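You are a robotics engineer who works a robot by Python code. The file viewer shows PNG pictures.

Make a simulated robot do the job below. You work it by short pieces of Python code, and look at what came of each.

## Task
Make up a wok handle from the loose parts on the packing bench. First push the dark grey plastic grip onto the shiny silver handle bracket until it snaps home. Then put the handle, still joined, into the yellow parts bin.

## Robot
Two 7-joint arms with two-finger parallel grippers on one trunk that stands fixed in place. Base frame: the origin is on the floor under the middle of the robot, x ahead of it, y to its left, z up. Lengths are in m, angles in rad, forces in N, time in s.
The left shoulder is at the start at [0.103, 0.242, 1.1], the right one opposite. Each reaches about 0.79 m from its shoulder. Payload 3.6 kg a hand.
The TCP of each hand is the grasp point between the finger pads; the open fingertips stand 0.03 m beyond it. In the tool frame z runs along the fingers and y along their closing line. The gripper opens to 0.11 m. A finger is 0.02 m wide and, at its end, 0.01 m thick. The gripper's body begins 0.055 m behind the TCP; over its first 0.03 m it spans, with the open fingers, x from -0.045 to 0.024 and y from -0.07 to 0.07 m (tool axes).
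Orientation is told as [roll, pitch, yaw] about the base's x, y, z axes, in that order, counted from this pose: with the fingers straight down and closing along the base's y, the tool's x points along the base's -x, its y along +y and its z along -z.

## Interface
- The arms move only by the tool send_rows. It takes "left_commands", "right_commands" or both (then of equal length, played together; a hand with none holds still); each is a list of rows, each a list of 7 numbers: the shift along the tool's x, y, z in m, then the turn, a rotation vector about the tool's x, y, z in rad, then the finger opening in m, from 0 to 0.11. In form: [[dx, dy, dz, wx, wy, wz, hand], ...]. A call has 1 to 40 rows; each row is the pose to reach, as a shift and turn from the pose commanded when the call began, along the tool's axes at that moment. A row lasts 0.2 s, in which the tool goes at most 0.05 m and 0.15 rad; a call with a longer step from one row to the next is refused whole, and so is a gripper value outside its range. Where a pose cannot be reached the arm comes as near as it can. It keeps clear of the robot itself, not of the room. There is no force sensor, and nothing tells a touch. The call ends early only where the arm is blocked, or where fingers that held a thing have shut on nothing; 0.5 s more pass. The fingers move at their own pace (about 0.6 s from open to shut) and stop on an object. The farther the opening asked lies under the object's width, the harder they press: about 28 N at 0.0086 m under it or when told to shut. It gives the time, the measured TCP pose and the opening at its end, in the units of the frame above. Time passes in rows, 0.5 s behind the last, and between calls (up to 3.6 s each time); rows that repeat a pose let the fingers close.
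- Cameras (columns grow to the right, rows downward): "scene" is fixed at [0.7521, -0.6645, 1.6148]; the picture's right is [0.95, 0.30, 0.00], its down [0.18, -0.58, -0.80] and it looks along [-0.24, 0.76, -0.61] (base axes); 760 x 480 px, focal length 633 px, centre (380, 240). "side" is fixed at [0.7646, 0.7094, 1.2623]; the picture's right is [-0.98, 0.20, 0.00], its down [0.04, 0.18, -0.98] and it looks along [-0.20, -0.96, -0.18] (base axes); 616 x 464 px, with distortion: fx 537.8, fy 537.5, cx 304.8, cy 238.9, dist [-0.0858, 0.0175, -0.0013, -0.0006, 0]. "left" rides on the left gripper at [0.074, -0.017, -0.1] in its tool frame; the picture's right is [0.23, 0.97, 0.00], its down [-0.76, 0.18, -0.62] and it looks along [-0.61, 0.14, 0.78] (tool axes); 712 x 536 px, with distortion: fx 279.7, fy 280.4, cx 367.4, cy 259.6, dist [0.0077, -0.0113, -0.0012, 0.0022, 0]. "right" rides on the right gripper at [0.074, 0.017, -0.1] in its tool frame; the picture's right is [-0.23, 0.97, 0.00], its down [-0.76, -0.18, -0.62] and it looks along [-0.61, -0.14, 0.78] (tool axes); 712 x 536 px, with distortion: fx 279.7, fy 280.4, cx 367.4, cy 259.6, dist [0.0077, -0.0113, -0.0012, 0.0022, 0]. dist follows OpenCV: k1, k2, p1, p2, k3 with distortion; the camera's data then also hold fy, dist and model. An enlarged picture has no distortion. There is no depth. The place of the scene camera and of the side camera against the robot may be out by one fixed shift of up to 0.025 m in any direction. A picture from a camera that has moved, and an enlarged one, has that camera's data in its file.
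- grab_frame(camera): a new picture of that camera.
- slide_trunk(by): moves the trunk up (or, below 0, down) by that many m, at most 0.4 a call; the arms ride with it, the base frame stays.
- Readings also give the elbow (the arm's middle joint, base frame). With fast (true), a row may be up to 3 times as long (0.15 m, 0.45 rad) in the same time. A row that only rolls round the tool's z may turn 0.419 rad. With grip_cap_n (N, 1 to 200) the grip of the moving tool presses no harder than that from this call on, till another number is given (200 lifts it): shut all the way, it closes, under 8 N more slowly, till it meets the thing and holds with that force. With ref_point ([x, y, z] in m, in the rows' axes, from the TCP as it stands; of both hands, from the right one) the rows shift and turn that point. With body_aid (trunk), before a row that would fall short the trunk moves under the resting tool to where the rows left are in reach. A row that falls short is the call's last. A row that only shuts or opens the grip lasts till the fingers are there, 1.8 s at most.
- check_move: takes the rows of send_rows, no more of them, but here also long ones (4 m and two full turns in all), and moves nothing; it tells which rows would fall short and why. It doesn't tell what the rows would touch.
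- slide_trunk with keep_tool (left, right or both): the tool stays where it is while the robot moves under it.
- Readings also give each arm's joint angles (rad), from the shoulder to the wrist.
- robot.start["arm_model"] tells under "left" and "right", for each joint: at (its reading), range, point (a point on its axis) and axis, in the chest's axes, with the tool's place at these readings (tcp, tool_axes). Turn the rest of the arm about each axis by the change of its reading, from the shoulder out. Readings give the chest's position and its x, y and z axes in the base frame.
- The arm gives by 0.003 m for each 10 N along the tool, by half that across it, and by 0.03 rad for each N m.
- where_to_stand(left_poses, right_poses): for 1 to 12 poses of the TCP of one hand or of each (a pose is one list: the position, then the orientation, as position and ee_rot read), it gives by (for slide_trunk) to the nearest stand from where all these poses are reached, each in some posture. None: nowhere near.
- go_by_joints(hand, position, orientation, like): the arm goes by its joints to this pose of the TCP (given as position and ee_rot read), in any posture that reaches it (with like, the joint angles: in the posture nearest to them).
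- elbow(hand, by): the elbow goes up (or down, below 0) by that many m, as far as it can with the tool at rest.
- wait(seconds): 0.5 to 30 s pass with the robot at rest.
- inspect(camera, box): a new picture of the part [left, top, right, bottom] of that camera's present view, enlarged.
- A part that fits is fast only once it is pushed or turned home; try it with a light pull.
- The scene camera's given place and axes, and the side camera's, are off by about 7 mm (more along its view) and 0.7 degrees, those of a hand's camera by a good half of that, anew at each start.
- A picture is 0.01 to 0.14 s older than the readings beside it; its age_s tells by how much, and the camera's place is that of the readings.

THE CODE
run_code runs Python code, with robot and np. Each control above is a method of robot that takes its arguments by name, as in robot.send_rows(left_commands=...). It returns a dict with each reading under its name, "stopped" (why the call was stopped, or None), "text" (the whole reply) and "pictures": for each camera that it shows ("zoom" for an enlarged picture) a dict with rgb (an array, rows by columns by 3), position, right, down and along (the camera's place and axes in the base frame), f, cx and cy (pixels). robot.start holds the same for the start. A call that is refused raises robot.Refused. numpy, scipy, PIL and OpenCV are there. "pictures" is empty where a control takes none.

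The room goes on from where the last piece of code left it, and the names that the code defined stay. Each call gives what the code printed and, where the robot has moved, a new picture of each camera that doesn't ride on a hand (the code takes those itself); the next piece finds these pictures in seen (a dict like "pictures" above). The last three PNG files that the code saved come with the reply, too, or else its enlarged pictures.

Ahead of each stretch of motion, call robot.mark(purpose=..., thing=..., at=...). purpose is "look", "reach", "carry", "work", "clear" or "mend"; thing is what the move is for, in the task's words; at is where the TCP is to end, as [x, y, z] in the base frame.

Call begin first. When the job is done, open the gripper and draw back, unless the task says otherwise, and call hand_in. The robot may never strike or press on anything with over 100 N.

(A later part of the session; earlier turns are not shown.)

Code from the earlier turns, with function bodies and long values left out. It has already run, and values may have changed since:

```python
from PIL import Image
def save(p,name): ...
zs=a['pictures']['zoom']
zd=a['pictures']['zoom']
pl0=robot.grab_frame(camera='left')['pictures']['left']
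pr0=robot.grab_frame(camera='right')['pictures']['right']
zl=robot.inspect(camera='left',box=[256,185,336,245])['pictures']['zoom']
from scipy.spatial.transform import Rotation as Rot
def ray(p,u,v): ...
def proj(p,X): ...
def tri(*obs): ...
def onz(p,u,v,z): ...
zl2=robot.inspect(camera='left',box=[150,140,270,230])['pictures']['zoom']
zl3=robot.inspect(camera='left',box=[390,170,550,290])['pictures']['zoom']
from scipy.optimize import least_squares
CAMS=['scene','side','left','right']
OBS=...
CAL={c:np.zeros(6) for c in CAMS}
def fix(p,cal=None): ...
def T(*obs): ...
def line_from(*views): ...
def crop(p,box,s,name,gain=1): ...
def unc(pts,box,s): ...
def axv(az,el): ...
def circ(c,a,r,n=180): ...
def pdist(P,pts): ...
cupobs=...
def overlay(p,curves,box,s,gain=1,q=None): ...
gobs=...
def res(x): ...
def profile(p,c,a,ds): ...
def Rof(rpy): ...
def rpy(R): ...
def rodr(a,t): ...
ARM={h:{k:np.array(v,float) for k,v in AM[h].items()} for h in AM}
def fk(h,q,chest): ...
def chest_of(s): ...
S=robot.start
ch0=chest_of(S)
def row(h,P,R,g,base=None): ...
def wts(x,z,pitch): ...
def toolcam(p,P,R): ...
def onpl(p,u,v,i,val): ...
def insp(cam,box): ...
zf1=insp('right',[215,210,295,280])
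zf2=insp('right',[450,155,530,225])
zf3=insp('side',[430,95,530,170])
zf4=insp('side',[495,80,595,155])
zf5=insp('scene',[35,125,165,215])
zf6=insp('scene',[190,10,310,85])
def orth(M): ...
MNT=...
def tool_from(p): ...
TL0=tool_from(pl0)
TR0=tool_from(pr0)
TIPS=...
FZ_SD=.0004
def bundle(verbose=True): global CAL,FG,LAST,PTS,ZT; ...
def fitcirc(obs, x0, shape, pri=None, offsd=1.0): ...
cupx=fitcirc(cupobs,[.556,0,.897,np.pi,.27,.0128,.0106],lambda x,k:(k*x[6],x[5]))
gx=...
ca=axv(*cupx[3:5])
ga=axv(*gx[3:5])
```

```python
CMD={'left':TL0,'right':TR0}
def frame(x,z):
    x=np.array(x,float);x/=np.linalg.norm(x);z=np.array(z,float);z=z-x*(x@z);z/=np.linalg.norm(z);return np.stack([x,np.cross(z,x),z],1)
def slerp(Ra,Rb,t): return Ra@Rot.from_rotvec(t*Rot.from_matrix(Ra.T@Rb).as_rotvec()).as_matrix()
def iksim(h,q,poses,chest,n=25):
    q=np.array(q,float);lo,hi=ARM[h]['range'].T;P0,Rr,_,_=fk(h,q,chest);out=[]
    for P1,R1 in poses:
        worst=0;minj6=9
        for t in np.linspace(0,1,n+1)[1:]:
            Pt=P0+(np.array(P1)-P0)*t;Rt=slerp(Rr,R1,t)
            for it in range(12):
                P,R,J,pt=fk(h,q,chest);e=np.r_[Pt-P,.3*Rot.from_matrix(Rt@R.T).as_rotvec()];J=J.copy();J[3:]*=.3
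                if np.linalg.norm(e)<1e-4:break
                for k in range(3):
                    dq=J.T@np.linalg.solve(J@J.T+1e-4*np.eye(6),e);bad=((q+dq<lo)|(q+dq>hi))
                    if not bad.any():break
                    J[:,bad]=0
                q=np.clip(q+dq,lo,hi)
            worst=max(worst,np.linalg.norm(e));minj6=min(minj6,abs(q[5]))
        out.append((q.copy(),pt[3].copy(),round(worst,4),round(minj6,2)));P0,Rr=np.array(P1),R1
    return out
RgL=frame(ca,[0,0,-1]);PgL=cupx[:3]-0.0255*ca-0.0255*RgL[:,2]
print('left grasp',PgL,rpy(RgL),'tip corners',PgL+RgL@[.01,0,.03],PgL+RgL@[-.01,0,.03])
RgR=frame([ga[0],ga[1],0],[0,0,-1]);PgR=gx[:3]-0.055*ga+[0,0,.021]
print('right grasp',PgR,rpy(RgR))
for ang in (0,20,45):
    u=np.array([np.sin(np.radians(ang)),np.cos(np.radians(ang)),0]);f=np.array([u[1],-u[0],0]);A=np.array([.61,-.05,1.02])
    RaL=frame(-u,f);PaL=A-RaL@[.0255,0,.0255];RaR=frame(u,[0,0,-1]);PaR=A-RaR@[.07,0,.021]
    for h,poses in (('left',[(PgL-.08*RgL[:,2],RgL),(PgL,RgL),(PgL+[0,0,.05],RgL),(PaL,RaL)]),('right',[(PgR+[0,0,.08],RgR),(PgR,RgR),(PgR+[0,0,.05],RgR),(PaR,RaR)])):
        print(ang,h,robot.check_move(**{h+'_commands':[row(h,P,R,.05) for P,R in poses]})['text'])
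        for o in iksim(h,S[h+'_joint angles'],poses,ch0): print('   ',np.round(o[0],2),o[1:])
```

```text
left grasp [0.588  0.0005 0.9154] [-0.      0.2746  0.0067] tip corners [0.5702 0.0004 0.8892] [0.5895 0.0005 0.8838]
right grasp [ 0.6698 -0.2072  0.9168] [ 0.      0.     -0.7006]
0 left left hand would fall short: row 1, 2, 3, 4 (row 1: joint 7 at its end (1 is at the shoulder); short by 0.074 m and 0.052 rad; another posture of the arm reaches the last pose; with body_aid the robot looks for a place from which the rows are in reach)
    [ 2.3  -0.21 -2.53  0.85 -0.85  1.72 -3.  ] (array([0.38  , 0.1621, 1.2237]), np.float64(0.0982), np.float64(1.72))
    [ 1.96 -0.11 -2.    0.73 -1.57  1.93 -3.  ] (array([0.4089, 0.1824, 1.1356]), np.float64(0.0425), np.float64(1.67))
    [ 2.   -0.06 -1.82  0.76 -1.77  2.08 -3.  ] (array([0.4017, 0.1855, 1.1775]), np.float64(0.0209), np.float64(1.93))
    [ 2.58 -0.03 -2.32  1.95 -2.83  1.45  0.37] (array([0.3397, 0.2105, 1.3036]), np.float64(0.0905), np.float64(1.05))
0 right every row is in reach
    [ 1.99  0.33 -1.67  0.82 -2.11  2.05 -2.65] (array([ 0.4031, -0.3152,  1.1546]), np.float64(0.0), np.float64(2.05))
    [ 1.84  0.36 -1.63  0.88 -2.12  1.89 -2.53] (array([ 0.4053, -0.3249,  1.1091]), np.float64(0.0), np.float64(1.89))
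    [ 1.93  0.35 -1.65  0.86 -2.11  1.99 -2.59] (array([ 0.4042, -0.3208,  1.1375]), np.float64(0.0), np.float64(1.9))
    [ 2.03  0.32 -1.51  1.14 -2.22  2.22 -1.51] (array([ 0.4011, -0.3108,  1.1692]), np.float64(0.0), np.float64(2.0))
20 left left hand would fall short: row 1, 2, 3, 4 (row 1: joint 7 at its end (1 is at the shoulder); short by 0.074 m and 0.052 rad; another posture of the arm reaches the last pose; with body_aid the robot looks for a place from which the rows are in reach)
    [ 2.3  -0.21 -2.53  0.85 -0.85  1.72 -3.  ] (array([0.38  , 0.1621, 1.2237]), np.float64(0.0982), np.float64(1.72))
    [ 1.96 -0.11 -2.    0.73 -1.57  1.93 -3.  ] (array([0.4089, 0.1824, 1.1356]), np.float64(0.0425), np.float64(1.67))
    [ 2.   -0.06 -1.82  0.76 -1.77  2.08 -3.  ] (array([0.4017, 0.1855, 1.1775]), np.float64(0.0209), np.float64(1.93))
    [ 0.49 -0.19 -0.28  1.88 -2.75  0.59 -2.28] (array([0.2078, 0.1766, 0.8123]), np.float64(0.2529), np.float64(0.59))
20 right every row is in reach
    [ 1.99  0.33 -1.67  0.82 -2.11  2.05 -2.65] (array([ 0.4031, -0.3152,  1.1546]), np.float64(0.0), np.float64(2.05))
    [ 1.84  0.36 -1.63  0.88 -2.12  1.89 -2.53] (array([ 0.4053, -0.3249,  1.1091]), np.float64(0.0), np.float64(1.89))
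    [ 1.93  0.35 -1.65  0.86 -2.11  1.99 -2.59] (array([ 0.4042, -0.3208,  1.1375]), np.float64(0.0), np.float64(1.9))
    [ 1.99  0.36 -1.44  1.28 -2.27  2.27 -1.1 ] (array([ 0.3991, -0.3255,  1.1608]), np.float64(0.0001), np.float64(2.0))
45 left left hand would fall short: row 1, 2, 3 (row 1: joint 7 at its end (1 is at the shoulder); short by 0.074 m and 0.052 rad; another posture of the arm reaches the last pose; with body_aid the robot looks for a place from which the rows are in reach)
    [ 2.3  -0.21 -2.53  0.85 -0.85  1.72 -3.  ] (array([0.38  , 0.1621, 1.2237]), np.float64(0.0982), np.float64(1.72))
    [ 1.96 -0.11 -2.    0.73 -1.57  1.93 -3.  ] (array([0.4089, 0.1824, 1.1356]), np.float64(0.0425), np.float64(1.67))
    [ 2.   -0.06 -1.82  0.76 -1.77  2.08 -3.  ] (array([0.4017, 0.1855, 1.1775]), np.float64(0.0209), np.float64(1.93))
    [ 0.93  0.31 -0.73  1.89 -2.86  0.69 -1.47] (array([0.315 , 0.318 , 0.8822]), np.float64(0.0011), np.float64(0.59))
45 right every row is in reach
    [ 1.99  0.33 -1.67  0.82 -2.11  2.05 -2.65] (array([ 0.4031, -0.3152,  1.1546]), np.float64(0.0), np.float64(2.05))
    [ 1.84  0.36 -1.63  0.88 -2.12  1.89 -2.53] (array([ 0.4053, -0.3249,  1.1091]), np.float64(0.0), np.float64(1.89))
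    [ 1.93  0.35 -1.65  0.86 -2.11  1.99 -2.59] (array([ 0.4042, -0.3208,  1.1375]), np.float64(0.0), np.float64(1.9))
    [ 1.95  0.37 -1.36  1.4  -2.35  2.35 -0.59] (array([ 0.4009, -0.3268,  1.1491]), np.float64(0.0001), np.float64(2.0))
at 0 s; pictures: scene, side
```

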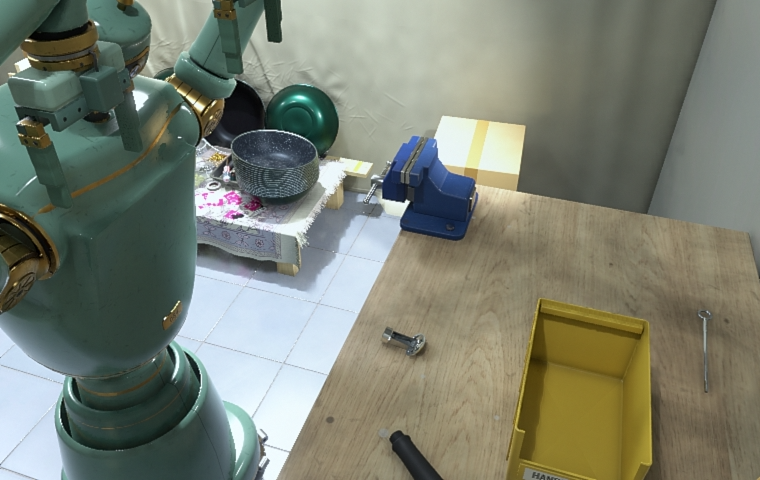

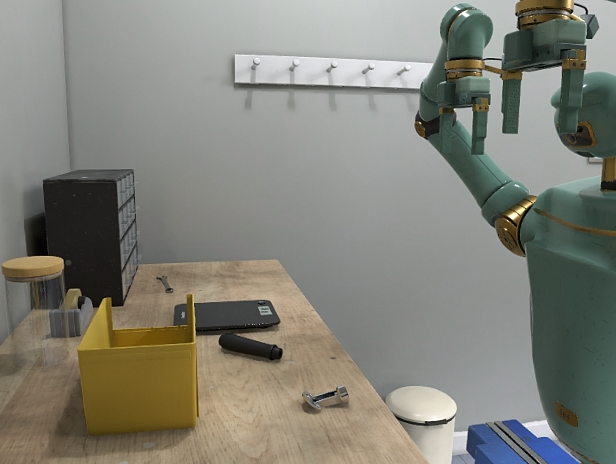

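```python
def ik_sw(h,P1,R1,sw,chest,q0):
    # sw: 0 elbow up, 90 outward, 180 down
    sg=1 if h=='left' else -1;q=np.array(q0,float);m=ARM[h]
    Sh=chest[0]+chest[1]@m['point'][1];W=P1-0.19*R1[:,2];n=(W-Sh)/np.linalg.norm(W-Sh)
    up=np.array([0,0,1.])-n*n[2];up/=np.linalg.norm(up);out=sg*np.cross(up,n);e=np.cos(sw)*up+np.sin(sw)*out
    def r1(x):
        pt=fk(h,np.r_[x,0,0,0],chest)[3];v=pt[3]-Sh;v=v-n*(v@n);return np.r_[pt[5]-W,.1*(v/np.linalg.norm(v)-e)]
    s=least_squares(r1,q[:4],bounds=([-9,-9,-9,.03],[9,9,9,3]));q[:4]=s.x;err=np.linalg.norm(s.fun[:3])
    s=least_squares(lambda x:Rot.from_matrix(R1.T@fk(h,np.r_[q[:4],x],chest)[1]).as_rotvec(),np.r_[q[4],np.clip(q[5],.3,2.8),q[6]],bounds=([-20,0,-20],[20,3.14,20]))
    q[4:]=s.x;q=(q+np.pi)%(2*np.pi)-np.pi;lo,hi=m['range'].T
    return q,err+np.linalg.norm(s.fun),np.minimum(q-lo,hi-q).min(),fk(h,q,chest)[3][3]
def scan(name,h,P,R,chest=None,sws=range(-20,181,20),full=False):
    q=[2,0,-2.5,1,-1.5,2,0];o=[]
    for sw in sws:
        q,e,mg,E=ik_sw(h,np.array(P),R,np.radians(sw),chest or ch0,q)
        if full: print('  ',sw,np.round(q,2),round(e,3),round(mg,2),np.round(E,2))
        if e<.002 and mg>0: o.append(f'{sw}:{mg:.2f}')
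    print(name,' '.join(o))
for j4 in (.035,.2,.4,.6):
    pt=fk('right',[1.5,0,0,j4,0,0,0],ch0)[3];print(j4,np.linalg.norm(pt[5]-pt[1]))
Z180=np.diag([-1.,-1,1])
scan('L tilt',"left",PgL,RgL,full=True);scan('L vert','left',[.5825,0,.914],Rof([0,0,0]));scan('L tilt180','left',PgL,RgL@Z180,full=True)
for ang in (-20,0,20,45):
    u=np.array([np.sin(np.radians(ang)),np.cos(np.radians(ang)),0]);f=np.array([u[1],-u[0],0]);A=np.array([.58,-.03,1.0])
    for rho in (0,45,75,90):
        z=f*np.sin(np.radians(rho))+np.array([0,0,-1])*np.cos(np.radians(rho))
        RaL=frame(-u,z);PaL=A-RaL@[.0255,0,.0255];RaR=frame(u,z);PaR=A-RaR@[.05,0,.021]
        scan(f'ang{ang} rho{rho} L0','left',PaL,RaL);scan(f'ang{ang} rho{rho} L180','left',PaL,RaL@Z180);scan(f'ang{ang} rho{rho} R','right',PaR,RaR)
```

```text
0.035 0.6010460727970612
0.2 0.6029472910461896
0.4 0.5997625817100873
0.6 0.5905948898483899
   -20 [ 2.13 -0.51  2.94  0.64 -0.13  1.84  2.86] 0.0 -0.37 [0.37 0.1  1.16]
   0 [ 2.13 -0.4  -3.01  0.64 -0.45  1.79  2.99] 0.0 -0.44 [0.38 0.12 1.17]
   20 [ 2.1  -0.3  -2.69  0.64 -0.79  1.8   3.1 ] 0.0 -0.12 [0.39 0.14 1.16]
   40 [ 2.04 -0.22 -2.37  0.64 -1.15  1.86 -3.11] 0.0 -0.11 [0.4  0.16 1.15]
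   60 [ 1.95 -0.15 -2.05  0.64 -1.54  1.97 -3.08] 0.0 -0.08 [0.41 0.17 1.13]
   80 [ 1.85 -0.12 -1.73  0.64 -1.94  2.12 -3.1 ] 0.0 -0.1 [0.41 0.18 1.11]
   100 [ 1.75 -0.12 -1.41  0.64 -2.38  2.3   3.09] 0.0 -0.09 [0.41 0.18 1.09]
   120 [ 1.65 -0.15 -1.09  0.64 -2.87  2.51  2.92] 0.0 -0.01 [0.41 0.17 1.07]
   140 [ 1.56 -0.22 -0.78  0.64  2.85  2.76  2.65] 0.0 0.02 [0.4  0.16 1.05]
   160 [ 1.5  -0.3  -0.46  0.64  2.1   3.14  2.19] 0.015 -0.28 [0.39 0.14 1.04]
   180 [ 1.47 -0.4  -0.14  0.64  1.71  3.14  2.06] 0.052 -0.28 [0.38 0.12 1.03]
L tilt 140:0.02
L vert 40:0.24 60:0.41 80:0.36 100:0.22 140:0.09
   -20 [ 2.13 -0.51  2.94  0.64 -0.13  1.84 -0.28] 0.0 -0.37 [0.37 0.1  1.16]
   0 [ 2.13 -0.4  -3.01  0.64 -0.45  1.79 -0.15] 0.0 -0.44 [0.38 0.12 1.17]
   20 [ 2.1  -0.3  -2.69  0.64 -0.79  1.8  -0.04] 0.0 -0.12 [0.39 0.14 1.16]
   40 [ 2.04 -0.22 -2.37  0.64 -1.15  1.86  0.03] 0.0 0.19 [0.4  0.16 1.15]
   60 [ 1.95 -0.15 -2.05  0.64 -1.54  1.97  0.06] 0.0 0.25 [0.41 0.17 1.13]
   80 [ 1.85 -0.12 -1.73  0.64 -1.94  2.12  0.04] 0.0 0.28 [0.41 0.18 1.11]
   100 [ 1.75 -0.12 -1.41  0.64 -2.38  2.3  -0.05] 0.0 0.28 [0.41 0.18 1.09]
   120 [ 1.65 -0.15 -1.09  0.64 -2.87  2.51 -0.22] 0.0 -0.01 [0.41 0.17 1.07]
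   140 [ 1.56 -0.22 -0.78  0.64  2.85  2.76 -0.49] 0.0 0.02 [0.4  0.16 1.05]
   160 [ 1.5  -0.3  -0.46  0.64  2.1   3.14 -0.95] 0.015 -0.28 [0.39 0.14 1.04]
   180 [ 1.47 -0.4  -0.14  0.64  1.71  3.14 -1.08] 0.052 -0.28 [0.38 0.12 1.03]
L tilt180 40:0.19 60:0.25 80:0.28 100:0.28 140:0.02
ang-20 rho0 L0 20:0.05 40:0.33 60:0.42 80:0.45 100:0.40
ang-20 rho0 L180 20:0.05 40:0.33 60:0.42 80:0.45 100:0.40
ang-20 rho0 R 40:0.24 60:0.55 80:0.65 100:0.41
ang-20 rho45 L0 20:0.16 40:0.31 60:0.39 100:0.10
ang-20 rho45 L180 20:0.00 60:0.03 100:0.10
ang-20 rho45 R 40:0.15 60:0.46 80:0.40 100:0.16 160:0.36 180:0.19
ang-20 rho75 L0 20:0.00 40:0.01 140:0.26 160:0.12
ang-20 rho75 L180 20:0.00 140:0.26 160:0.12
ang-20 rho75 R 40:0.02 140:0.03 160:0.08 180:0.13
ang-20 rho90 L0 120:0.18 140:0.30 160:0.18 180:0.02
ang-20 rho90 L180 120:0.18 140:0.30 160:0.18 180:0.02
ang-20 rho90 R 40:0.01 60:0.28 80:0.32 100:0.32 120:0.32 140:0.21 160:0.07
ang0 rho0 L0 20:0.04 40:0.32 60:0.40 80:0.44 100:0.39
ang0 rho0 L180 20:0.04 40:0.32 60:0.40 80:0.44 100:0.39
ang0 rho0 R 40:0.24 60:0.55 80:0.70 100:0.42
ang0 rho45 L0 20:0.18 40:0.40 60:0.44 80:0.12 120:0.21 140:0.10 160:0.08
ang0 rho45 L180 20:0.00 60:0.10 80:0.12 120:0.21 140:0.10 160:0.08
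ang0 rho45 R 20:0.03 40:0.26 60:0.43 80:0.16 120:0.07 140:0.11 180:0.10
ang0 rho75 L0 20:0.06 80:0.20 100:0.49 120:0.49 140:0.45 160:0.28 180:0.08
ang0 rho75 L180 20:0.06 80:0.20 100:0.49 120:0.49 140:0.45 160:0.28 180:0.08
ang0 rho75 R 80:0.19 100:0.30 120:0.30 140:0.30 160:0.30 180:0.21
ang0 rho90 L0 40:0.06 60:0.39 80:0.51 100:0.51 120:0.51 140:0.51 160:0.36 180:0.16
ang0 rho90 L180 40:0.01 60:0.10 80:0.44 100:0.51 120:0.51 140:0.51 160:0.36 180:0.16
ang0 rho90 R 40:0.13 60:0.32 80:0.32 100:0.32 120:0.32 140:0.32 160:0.32 180:0.28
ang20 rho0 L0 20:0.03 40:0.30 60:0.37 80:0.41 100:0.38
ang20 rho0 L180 20:0.03 40:0.30 60:0.37 80:0.41 100:0.38
ang20 rho0 R 40:0.25 60:0.56 80:0.72 100:0.43
ang20 rho45 L0 20:0.08 40:0.31 60:0.55 80:0.32 100:0.05 140:0.12 160:0.28 180:0.04
ang20 rho45 L180 40:0.02 60:0.27 80:0.32 100:0.05 140:0.12 160:0.28 180:0.04
ang20 rho45 R 20:0.14 40:0.36 60:0.38 100:0.07
ang20 rho75 L0 80:0.00 100:0.10 120:0.19 140:0.27 160:0.33 180:0.18
ang20 rho75 L180 80:0.00 100:0.10 120:0.19 140:0.27 160:0.33 180:0.18
ang20 rho75 R 20:0.14 140:0.28 160:0.31 180:0.10
ang20 rho90 L0 40:0.14 60:0.38 80:0.40 100:0.40 120:0.40 140:0.40 160:0.38 180:0.25
ang20 rho90 L180 40:0.14 80:0.07 100:0.33 120:0.40 140:0.40 160:0.38 180:0.25
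ang20 rho90 R 40:0.04 120:0.24 140:0.48 160:0.38 180:0.18
ang45 rho0 L0 20:0.02 40:0.26 60:0.33 80:0.36 100:0.34
ang45 rho0 L180 20:0.02 40:0.26 60:0.33 80:0.36 100:0.34
ang45 rho0 R 40:0.27 60:0.58 80:0.72 100:0.45
ang45 rho45 L0 40:0.20 60:0.51 80:0.70 100:0.51 120:0.23 180:0.14
ang45 rho45 L180 40:0.20 60:0.51 80:0.70 100:0.51 120:0.23 180:0.14
ang45 rho45 R 0:0.00 20:0.20 40:0.36 60:0.35
ang45 rho75 L0 40:0.08 60:0.07
ang45 rho75 L180 40:0.08 60:0.07
ang45 rho75 R 20:0.01 40:0.06 160:0.07
ang45 rho90 L0 40:0.03 60:0.32 80:0.46 100:0.18 160:0.09 180:0.09
ang45 rho90 L180 40:0.03 60:0.32 80:0.13 100:0.05 160:0.09 180:0.09
ang45 rho90 R 160:0.16
at 0 s; pictures: none, as the robot has not moved
```

```python
RgL=Rof([0,np.radians(8),0.007]);tipL=np.array([.582,.0004,ZT+.003]);PgL=tipL-.03*RgL[:,2]
PgR=gx[:3]-0.066*ga+[0,0,.021]
scan('L8','left',PgL,RgL);scan('L8 up','left',PgL+[0,0,.08],RgL);scan('R','right',PgR,RgR)
cupT=(RgL.T@(cupx[:3]-PgL),RgL.T@ca);spT=(RgR.T@(gx[:3]-PgR),RgR.T@ga);print(cupT,spT)
def place(inT,pos,axis,z):
    R=frame(axis,z)@frame(inT[1],[0,0,1]).T;return np.array(pos)-R@inT[0],R
def layout(ang,rl,rr,A,gap=0.):
    u=np.array([np.sin(np.radians(ang)),np.cos(np.radians(ang)),0]);f=np.array([u[1],-u[0],0])
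    zz=lambda r:f*np.sin(np.radians(r))+np.array([0,0,-1])*np.cos(np.radians(r))
    return place(cupT,A,-u,zz(rl)),place(spT,np.array(A)-gap*u,u,zz(rr)),u
for ang,rl,rr,A in [(-20,-30,50,[.52,-.03,1.0]),(-35,-35,45,[.52,-.03,1.0]),(-50,-40,45,[.52,-.03,1.0]),(-35,-35,50,[.52,0.02,.98]),(45,50,-35,[.58,-.05,1.0])]:
    L,Rr,u=layout(ang,rl,rr,A,-.012);print(ang,rl,rr,A)
    scan(' L','left',*L);scan(' R','right',*Rr)
    L1,R1,_=layout(ang,rl,rr,A,.03)
    pl=[(PgL+[0,0,.08],RgL),(PgL,RgL),(PgL+[0,0,.05],RgL),L1,L];pr=[(PgR+[0,0,.08],RgR),(PgR,RgR),(PgR+[0,0,.05],RgR),R1,Rr]
    print(robot.check_move(left_commands=[row('left',*p,.03) for p in pl],right_commands=[row('right',*p,.03) for p in pr])['text'])
```

```text
L8 40:0.14 60:0.19 80:0.16 100:0.04 140:0.06
L8 up 40:0.03 60:0.07 80:0.03
R 40:0.10 60:0.45 80:0.44 100:0.34 120:0.01 160:0.02 180:0.20
(array([0.0271, 0.    , 0.0206]), array([ 0.9909,  0.0003, -0.1346])) (array([0.066 , 0.    , 0.0214]), array([1.    , 0.    , 0.0057]))
-20 -30 50 [0.52, -0.03, 1.0]
 L 40:0.26 60:0.33 80:0.34
 R 40:0.14 60:0.23 80:0.19 140:0.09 160:0.23 180:0.12
every row is in reach
-35 -35 45 [0.52, -0.03, 1.0]
 L 40:0.24 60:0.44 80:0.48 100:0.38
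 R 40:0.07 60:0.37 80:0.37 100:0.37 120:0.12 160:0.14
every row is in reach
-50 -40 45 [0.52, -0.03, 1.0]
 L 40:0.21 60:0.53 80:0.62 100:0.62 120:0.46
 R 40:0.03 60:0.36 80:0.50 100:0.50 120:0.42 140:0.09
every row is in reach
-35 -35 50 [0.52, 0.02, 0.98]
 L 40:0.19 60:0.51 80:0.64 100:0.41
 R 40:0.16 60:0.35 80:0.30 100:0.16 160:0.09 180:0.19
every row is in reach
45 50 -35 [0.58, -0.05, 1.0]
 L 20:0.02 40:0.26 60:0.53 80:0.40 100:0.20 160:0.08 180:0.09
 R 40:0.11 60:0.45 80:0.82 100:0.66 120:0.33
every row is in reach
at 0 s; pictures: scene, side
```

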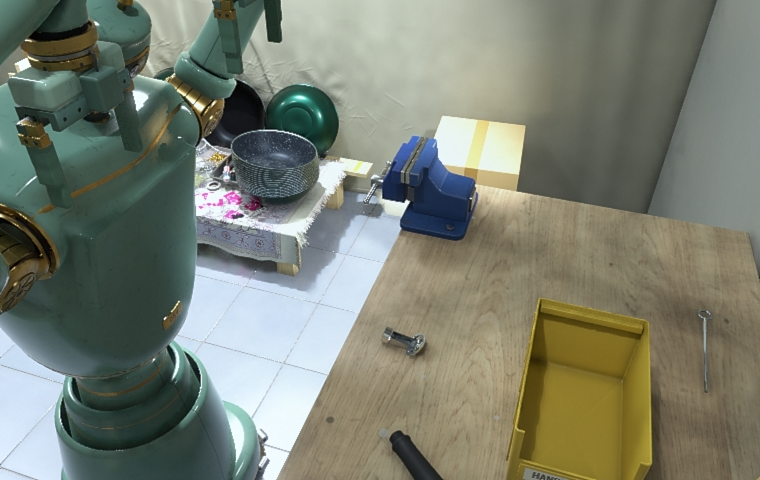

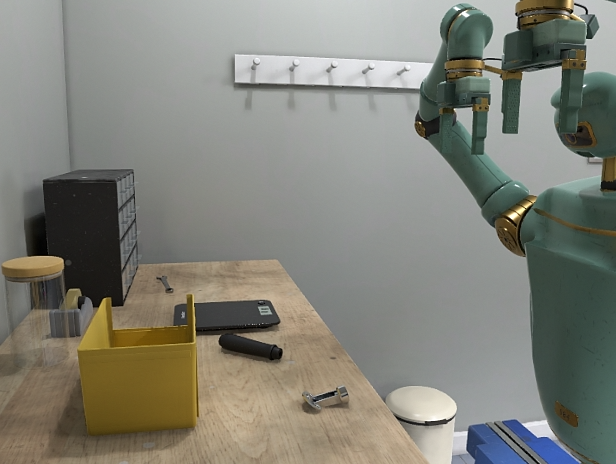

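```python
from scipy.interpolate import PchipInterpolator, CubicSpline
GR={'left':.11,'right':.11}
def path(h,wps,n,ts=None):
    W=[(CMD[h][0],CMD[h][1],GR[h])]+list(wps)
    X=np.array([row(h,P,R,g) for P,R,g in W])
    if ts is None:
        d=np.r_[0,np.cumsum([max(np.linalg.norm(X[i+1,:3]-X[i,:3])/.05,np.linalg.norm(X[i+1,3:6]-X[i,3:6])/.15,1e-6) for i in range(len(X)-1)])];ts=d/d[-1]
    f=PchipInterpolator(ts,X);t=np.arange(1,n+1)/n
    a=.3;v=1/(1-a);s=np.where(t<a,v*t*t/2/a,np.where(t>1-a,1-v*(1-t)**2/2/a,v*(t-a/2)))
    Y=f(np.clip(s,0,1));Y[:,6]=np.clip(Y[:,6],0,.11);return Y.tolist()
def show(r):
    print('stopped:',r['stopped'],'clock',r.get('clock'))
    for h in('left','right'): print(h,r[h+'_position'],r[h+'_ee_rot'],'w',r[h+'_grip_width'],'q',r[h+'_joint angles'],'elbow',r[h+'_elbow'])
    print('chest',r['chest position'],r['chest axes'][2],r['trunk travel left (down, up)'])
def move(n,left=None,right=None,check=False,tl=None,tr=None,**kw):
    global S
    a={}
    if left: a['left_commands']=path('left',left,n,tl)
    if right: a['right_commands']=path('right',right,n,tr)
    c=robot.check_move(**a)['text']
    if check or 'every row is in reach' not in c:
        print('CHECK',c,{k:(np.linalg.norm(np.diff(np.array(v)[:,:3],axis=0),axis=1).max().round(3),np.linalg.norm(np.diff(np.array(v)[:,3:6],axis=0),axis=1).max().round(3)) for k,v in a.items()} if n>1 else '');return None
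    r=robot.send_rows(**a,**kw);S=r
    for h,w in(('left',left),('right',right)):
        if w: CMD[h]=(np.array(w[-1][0],float),w[-1][1]);GR[h]=w[-1][2]
    show(r)
    if r['stopped']: print(r['text'])
    return r
def grab(c):
    p=robot.grab_frame(camera=c)['pictures'][c];p['cam']=c;return p
def err(p):
    P,R=tool_from(p);h=p['cam'];print(h,'pose-cmd mm',(P-CMD[h][0])*1000,'rot',Rot.from_matrix(R@CMD[h][1].T).as_rotvec());return P,R
RpL=Rof([0,np.radians(5),0.007]);PpL=PgL+[-.003,0,.055];PpR=PgR+[0,0,.055]
robot.mark(purpose='reach',thing='silver handle bracket (left hand) and dark grey plastic grip (right hand)',at=PgL.tolist())
r=move(17,left=[(PpL+[-.05,.015,.09],Rof([0,-.05,.05]),.07),(PpL,RpL,.05)],right=[(PpR+[-.06,0,.09],Rof([0,0,-.6]),.075),(PpR,RgR,.06)])
pl1=grab('left');pr1=grab('right');TL1=err(pl1);TR1=err(pr1);save(pl1,'a.png');save(pr1,'b.png')
```

```text
stopped: None clock 4.8
left [0.5824, -0.0012, 0.9698] [-0.001, 0.085, 0.006] w 0.0503 q [2.037, 0.014, -1.791, 1.004, -1.801, 1.908, -2.796] elbow [0.4102, 0.2173, 1.1641]
right [0.6752, -0.2167, 0.9709] [-0.004, 0.004, -0.704] w 0.0592 q [1.977, 0.323, -1.754, 0.777, -2.004, 1.958, -2.637] elbow [0.4056, -0.3161, 1.1482]
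chest [0.0848, 0.0003, 1.1042] [0.2319, -0.0001, 0.9727] [-0.218, 0.545]
left pose-cmd mm [-0.8463 -1.6381  0.2261] rot [ 0.0025 -0.0022 -0.0005]
right pose-cmd mm [-1.828  -2.5767 -0.4649] rot [-0.0024  0.004  -0.0021]
at 5 s; pictures: scene, side, a.png, b.png
```

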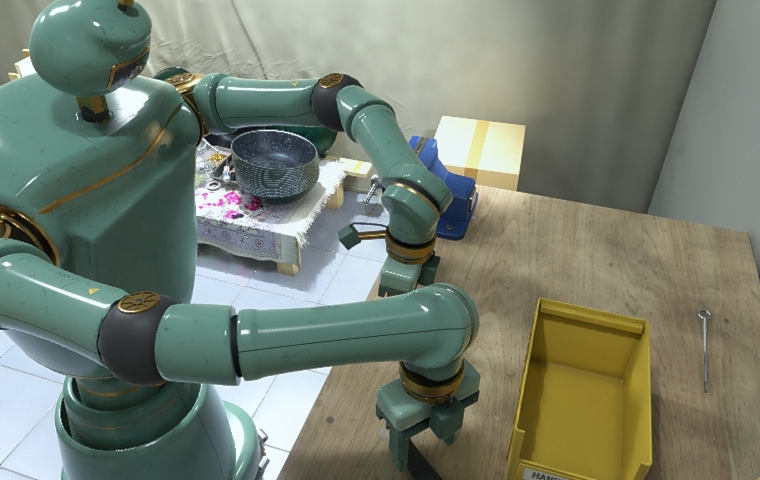

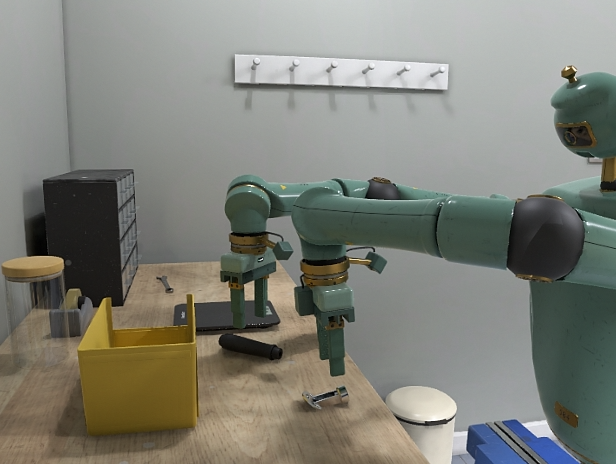

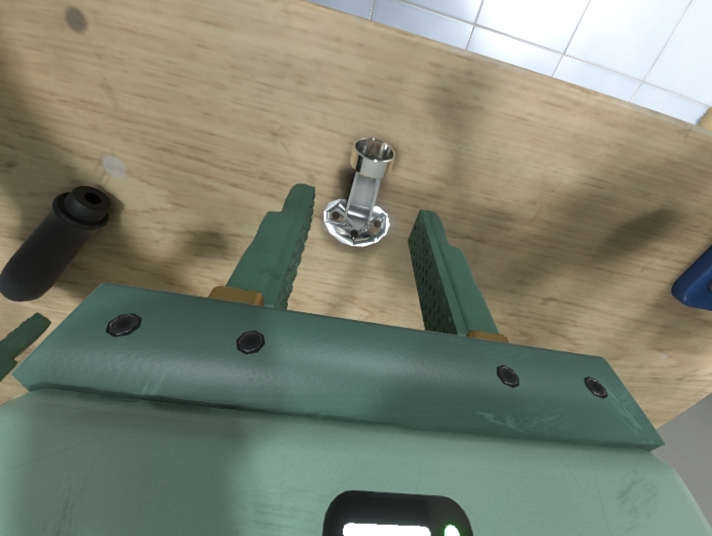

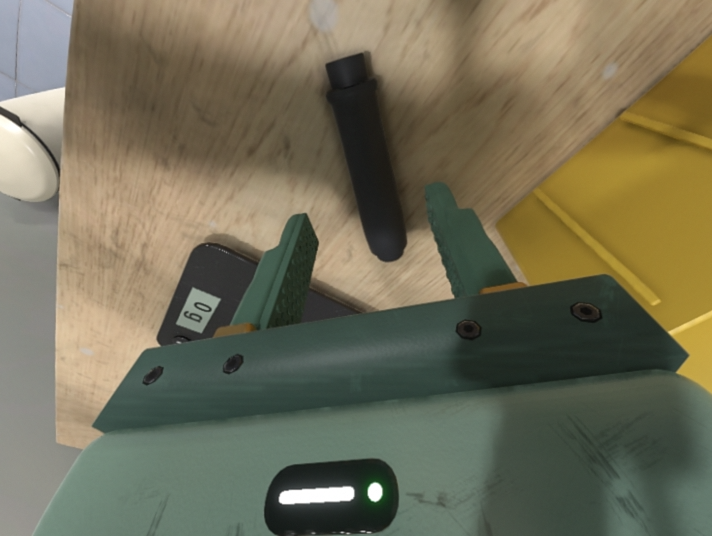

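```python
zl5=insp('left',[275,125,455,260]);zr5=insp('right',[220,0,580,270]);zd5=insp('side',[285,345,375,420])
def cupcv(c,a): return [circ(c,a,.01284),circ(c-.01058*a,a,.01284),np.array([c,c-.05*a])]
def gripcv(c,a): return [circ(c,a,.00993),circ(c-.01176*a,a,.00993),circ(c-.12736*a,a,.0104),np.array([c,c-.127*a])]
def dot(X): return circ(X,np.array([0,0,1.]),.0007,12)
Image.fromarray(overlay(zl5,cupcv(cupx[:3],ca)+[dot(PTS[k]) for k in('hA','hB','hC')],(0,0,712,539),1.5)).save('a.png')
Image.fromarray(overlay(zr5,gripcv(gx[:3],ga)+[dot(PTS['t_spot1'])],(100,0,500,539),2,1.5)).save('b.png')
def padcv(P,R,w): return [np.array([P+R@[sx*.0098,sy*(w/2+.0012),z] for sx,z in((1,-.03),(1,.03),(-1,.03),(-1,-.03))]) for sy in(1,-1)]
Image.fromarray(overlay(zd5,padcv(*TL1,.0503)+padcv(PgL,RgL,.016),(0,0,616,462),1.5)).save('c.png')
```

```text
at 5 s; pictures: a.png, b.png, c.png
```

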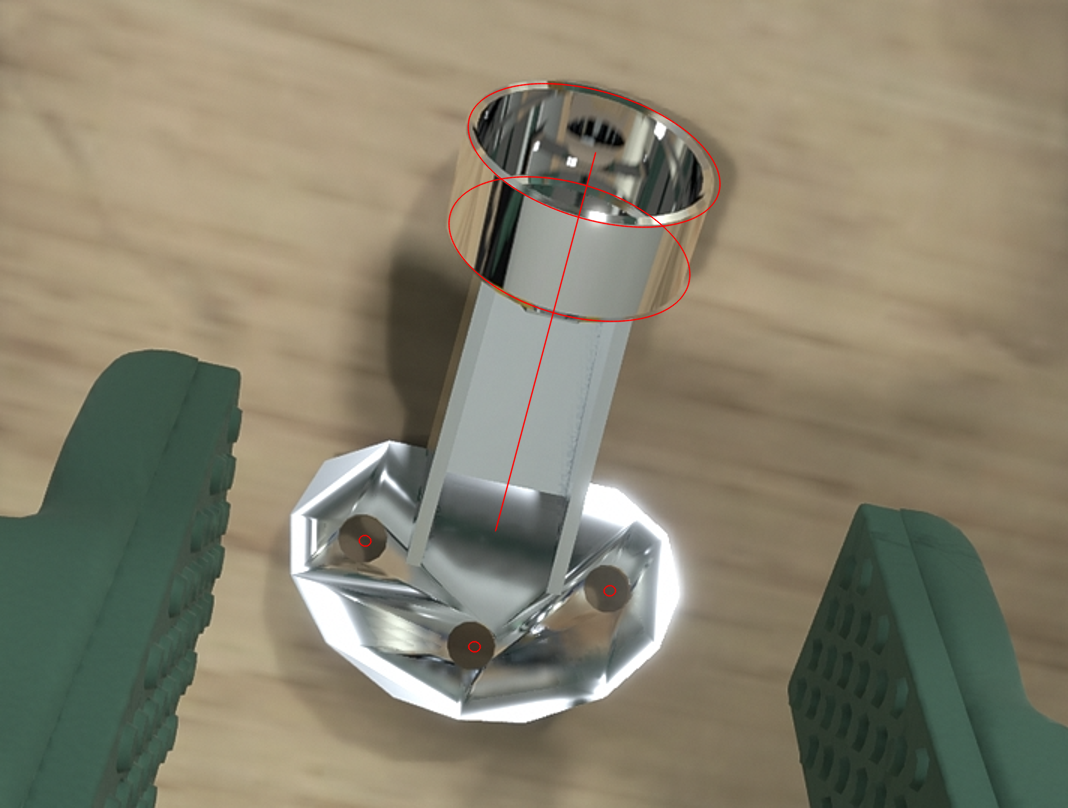

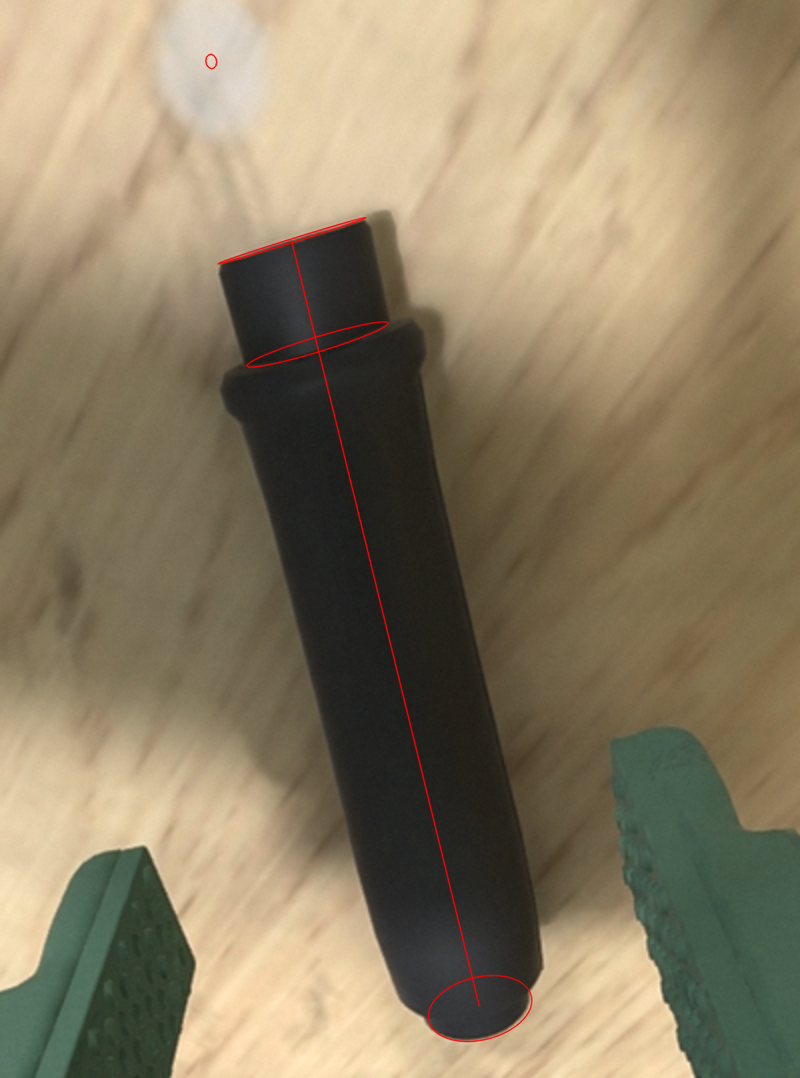

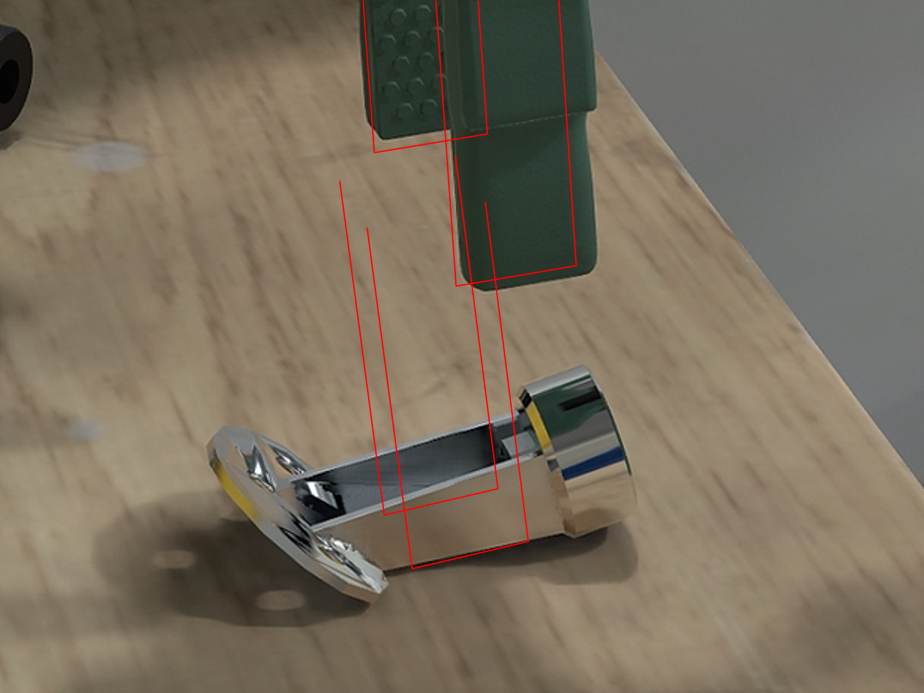

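```python
def U(p,pt,box=(0,0),s=1.5): return (p,)+unc([pt],box,s)[0]
def tipsat(Tp,w,sx,sy,obs): return ((Tp[0]+Tp[1]@[0,sy*(w-.11)/2,0],Tp[1]),sx,sy,obs)
TIPS0=list(TIPS)
TIPS=TIPS0+[tipsat(TL1,.0502,1,-1,[U(zl5,(241,370))]),tipsat(TL1,.0502,1,1,[U(zl5,(861,502))]),tipsat(TL1,.0502,-1,1,[U(zl5,(787,691))]),tipsat(TL1,.0502,-1,-1,[U(zd5,(382,140))]),
 tipsat(TR1,.0596,1,-1,[U(zr5,(146,845),(100,0),2)]),tipsat(TR1,.0596,-1,-1,[U(zr5,(197,964),(100,0),2)]),tipsat(TR1,.0596,1,1,[U(zr5,(609,741),(100,0),2)])]
OBS['hA'].append(U(zl5,(362,538)));OBS['hB'].append(U(zl5,(470.5,646)));OBS['hC'].append(U(zl5,(607,589)));OBS['t_spot1'].append(U(zr5,(211,64),(100,0),2))
OBS['t_spot1'].append((pl1,113.5,165.5));OBS['t_dark'].append((pl1,76,19));OBS['t_spot3'].append((pr1,610,70));OBS['spig'].append((pl1,91.5,197.5))
bundle(False)
cupx2=fitcirc(cupobs,cupx,lambda x,k:(k*x[6],x[5]))
gx2=fitcirc(gobs,gx,lambda x,k:{'face':(0,x[5]),'base':(x[6],x[5]),'tail':(x[7],x[8])}[k])
zd6=insp('side',[205,290,305,370])
Image.fromarray(overlay(zd5,padcv(*TL1,.0503)+padcv(PgL,RgL,.016),(0,0,616,462),1.5)).save('a.png')
Image.fromarray(overlay(zd6,padcv(*TR1,.0596)+padcv(PgR,RgR,.026),(0,0,616,462),1.5,1.4)).save('b.png')
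```

```text
cost 25.09740534992766 201 max 2.2086828795910556 191 zt 0.8800946633951646 0.0006139964400686774 shift [0.0093 0.0017 0.004 ] finger [0.0097 0.0559 0.0299] [0.0001 0.0001 0.0004]
scene [ 0.0078 -0.0025 -0.0046 -0.0098 -0.0026 -0.0109] [0.0017 0.0014 0.0008 0.0014 0.0018 0.0008]
side [-0.0115 -0.0033 -0.0086  0.0043  0.0098 -0.0083] [0.0014 0.0013 0.0008 0.0013 0.0014 0.0009]
left [ 0.0014  0.0005  0.0077 -0.0026 -0.0008  0.0001] [0.0001 0.0003 0.0005 0.0005 0.0004 0.0007]
right [ 0.001   0.0017  0.0034  0.0031 -0.0092  0.0094] [0.0001 0.0003 0.0005 0.0006 0.0004 0.0007]
[0.55669, 0.00016, 0.89645, 3.13195, 0.31901, 0.01266, 0.01068, 0.69604, -0.48585, 1.43663, 1.07316, 1.04054, -1.03073] [179.4477  18.2777] rms 1.33
[0.62827, -0.17204, 0.8939, 2.44092, -0.0051, 0.00996, 0.01178, 0.1276, 0.01039, 0.78005, -0.53849, 0.61273, -0.83965, 0.47189, 0.68554] [139.8543  -0.2922] rms 1.36
at 5 s; pictures: a.png, b.png
```

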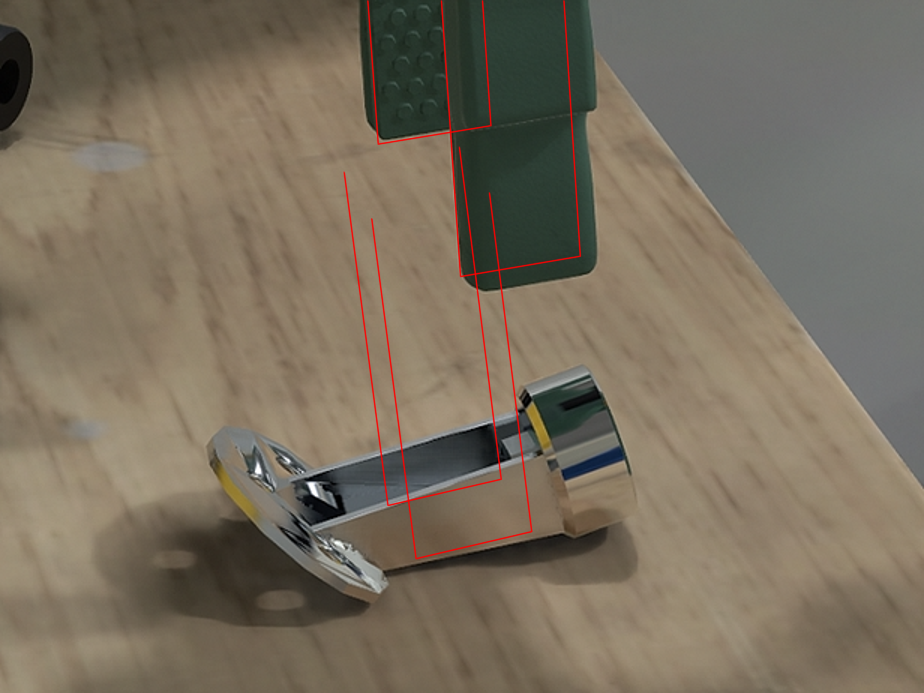

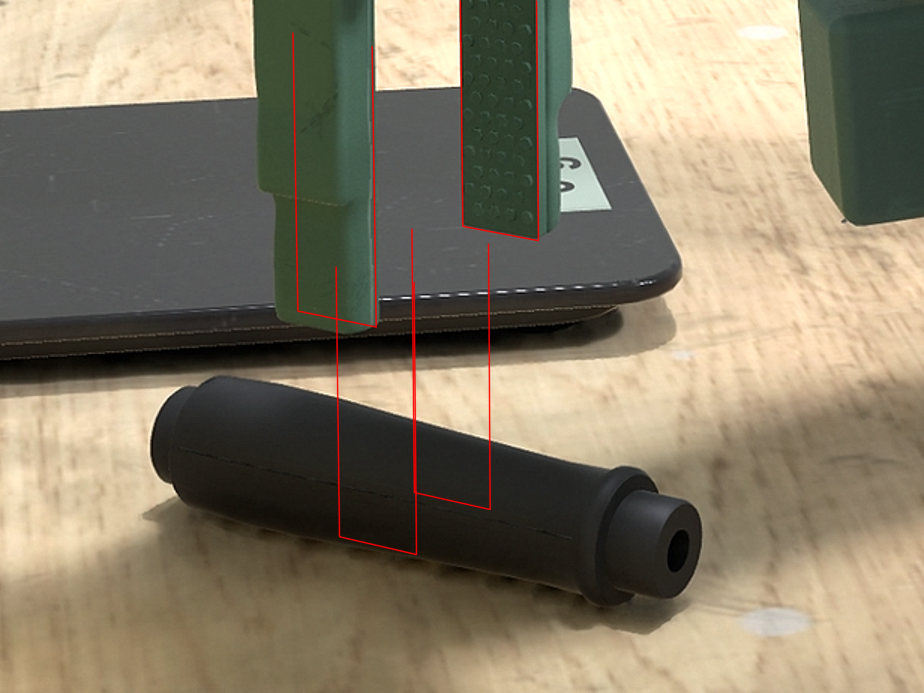

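```python
gx=gx2;ga=axv(*gx[3:5]);cupx[:3]=[.5567,.0001,.8963]
CMD={'left':TL1,'right':TR1}
tipL=np.array([.5817,.0002,ZT+.003]);PgL=tipL-.03*RgL[:,2];PgR=gx[:3]-0.066*ga+[0,0,.020]
robot.mark(purpose='reach',thing='silver handle bracket (left hand) and dark grey plastic grip (right hand)',at=PgL.tolist())
r=move(7,left=[(PgL+[.001,0,.018],RgL,.042),(PgL,RgL,.038)],right=[(PgR+[0,0,.018],RgR,.052),(PgR,RgR,.048)])
pl2=grab('left');pr2=grab('right');TL2=err(pl2);TR2=err(pr2)
zd7=insp('side',[285,355,375,425]);zl7=insp('left',[260,100,480,265])
save(zd7,'a.png');Image.fromarray(overlay(zl7,cupcv(cupx[:3],ca)+padcv(*TL2,.016),(0,0,712,539),1)).save('b.png');Image.fromarray(overlay(pr2,gripcv(gx[:3],ga),(0,0,712,536),1)).save('c.png')
```

```text
stopped: None clock 6.7
left [0.5852, -0.0005, 0.9144] [-0.006, 0.145, 0.006] w 0.0369 q [1.925, -0.01, -1.817, 0.929, -1.794, 1.855, -2.826] elbow [0.4116, 0.2106, 1.1301]
right [0.679, -0.2137, 0.9126] [-0.001, 0.001, -0.702] w 0.047 q [1.869, 0.326, -1.731, 0.791, -2.004, 1.833, -2.562] elbow [0.4093, -0.3127, 1.1152]
chest [0.0849, 0.0003, 1.1042] [0.232, -0.0001, 0.9727] [-0.218, 0.545]
left pose-cmd mm [0.5472 0.2439 0.2988] rot [-0.0053  0.0031 -0.0011]
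right pose-cmd mm [ 1.0651  0.269  -1.7496] rot [-0.0015 -0.     -0.0038]
at 7 s; pictures: scene, side, a.png, b.png, c.png
```

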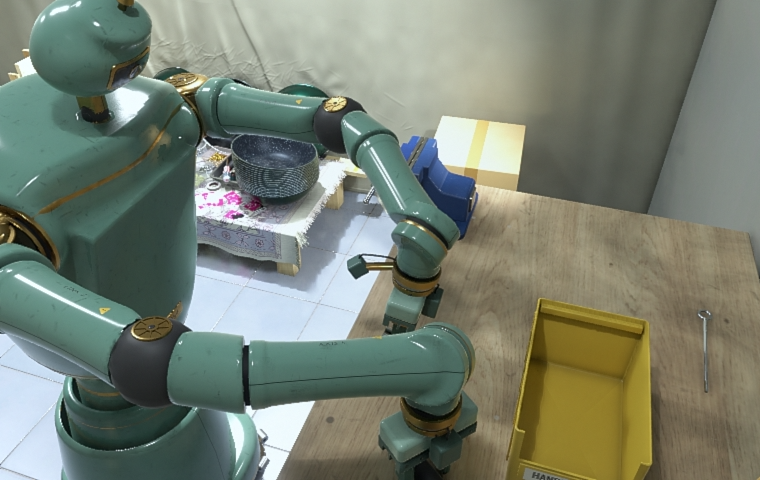

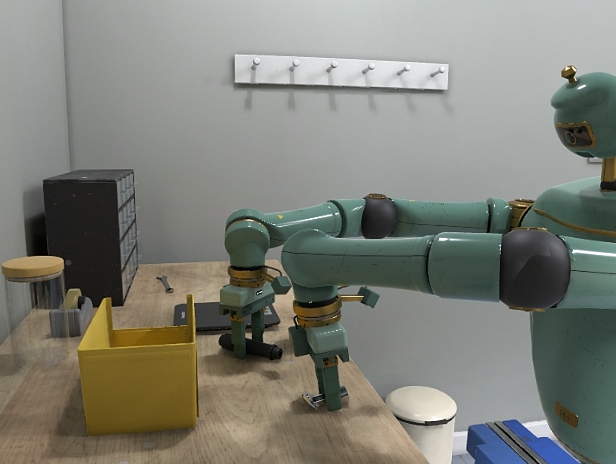

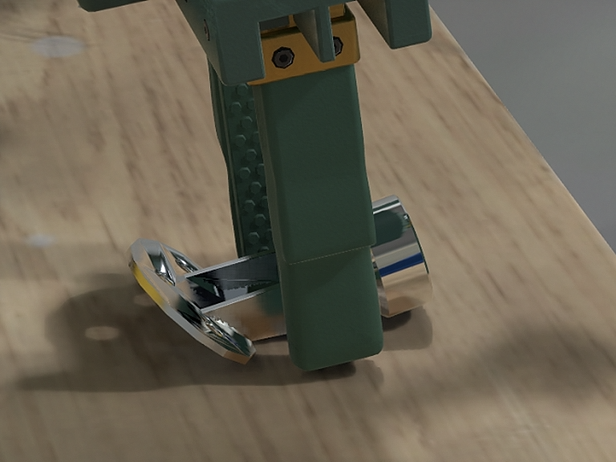

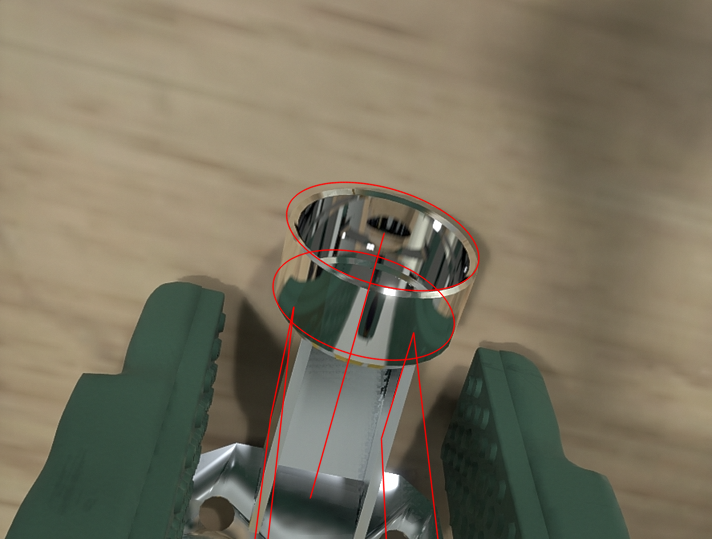

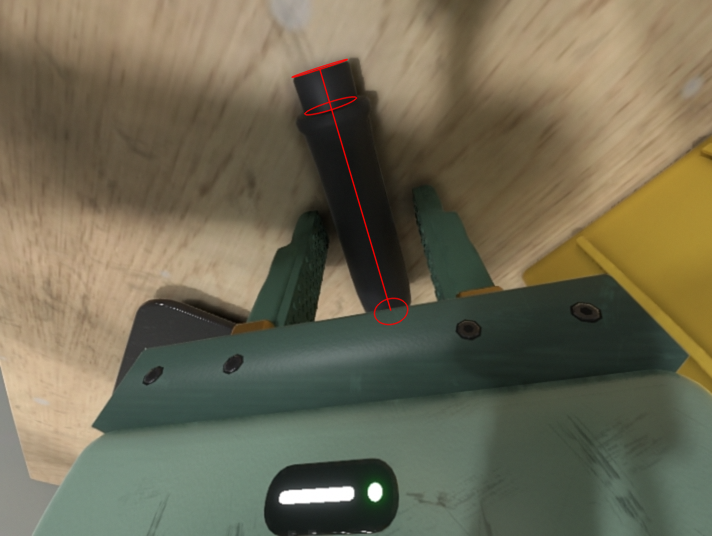

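```python
r=move(1,left=[(*CMD['left'],0.)],right=[(*CMD['right'],0.)])
zl8=insp('left',[310,150,440,248]);zr8=insp('right',[220,40,460,220]);zd8=insp('side',[285,355,375,425])
TL3=err(zl8);TR3=err(zr8)
Image.fromarray(overlay(zl8,cupcv(cupx[:3],ca),(0,0,712,539),1.5)).save('a.png');Image.fromarray(overlay(zr8,gripcv(gx[:3],ga),(0,0,712,539),1.5,1.5)).save('b.png');Image.fromarray(overlay(zd8,cupcv(cupx[:3],ca),(0,0,616,462),1.5)).save('c.png')
```

```text
stopped: None clock 7.7
left [0.5853, -0.0001, 0.914] [-0.006, 0.147, 0.006] w 0.0174 q [1.925, -0.01, -1.817, 0.929, -1.794, 1.855, -2.827] elbow [0.4116, 0.2106, 1.1301]
right [0.6786, -0.2137, 0.9129] [0.007, 0.002, -0.702] w 0.0274 q [1.869, 0.335, -1.728, 0.806, -2.004, 1.826, -2.552] elbow [0.4057, -0.3179, 1.1156]
chest [0.0833, -0.0001, 1.1038] [0.2321, -0.0001, 0.9727] [-0.218, 0.545]
left pose-cmd mm [ 0.6583  0.6573 -0.1469] rot [-0.0052  0.0039 -0.0011]
right pose-cmd mm [ 0.2971  0.9553 -0.9417] rot [ 0.0016 -0.0043 -0.0021]
at 8 s; pictures: scene, side, a.png, b.png, c.png
```

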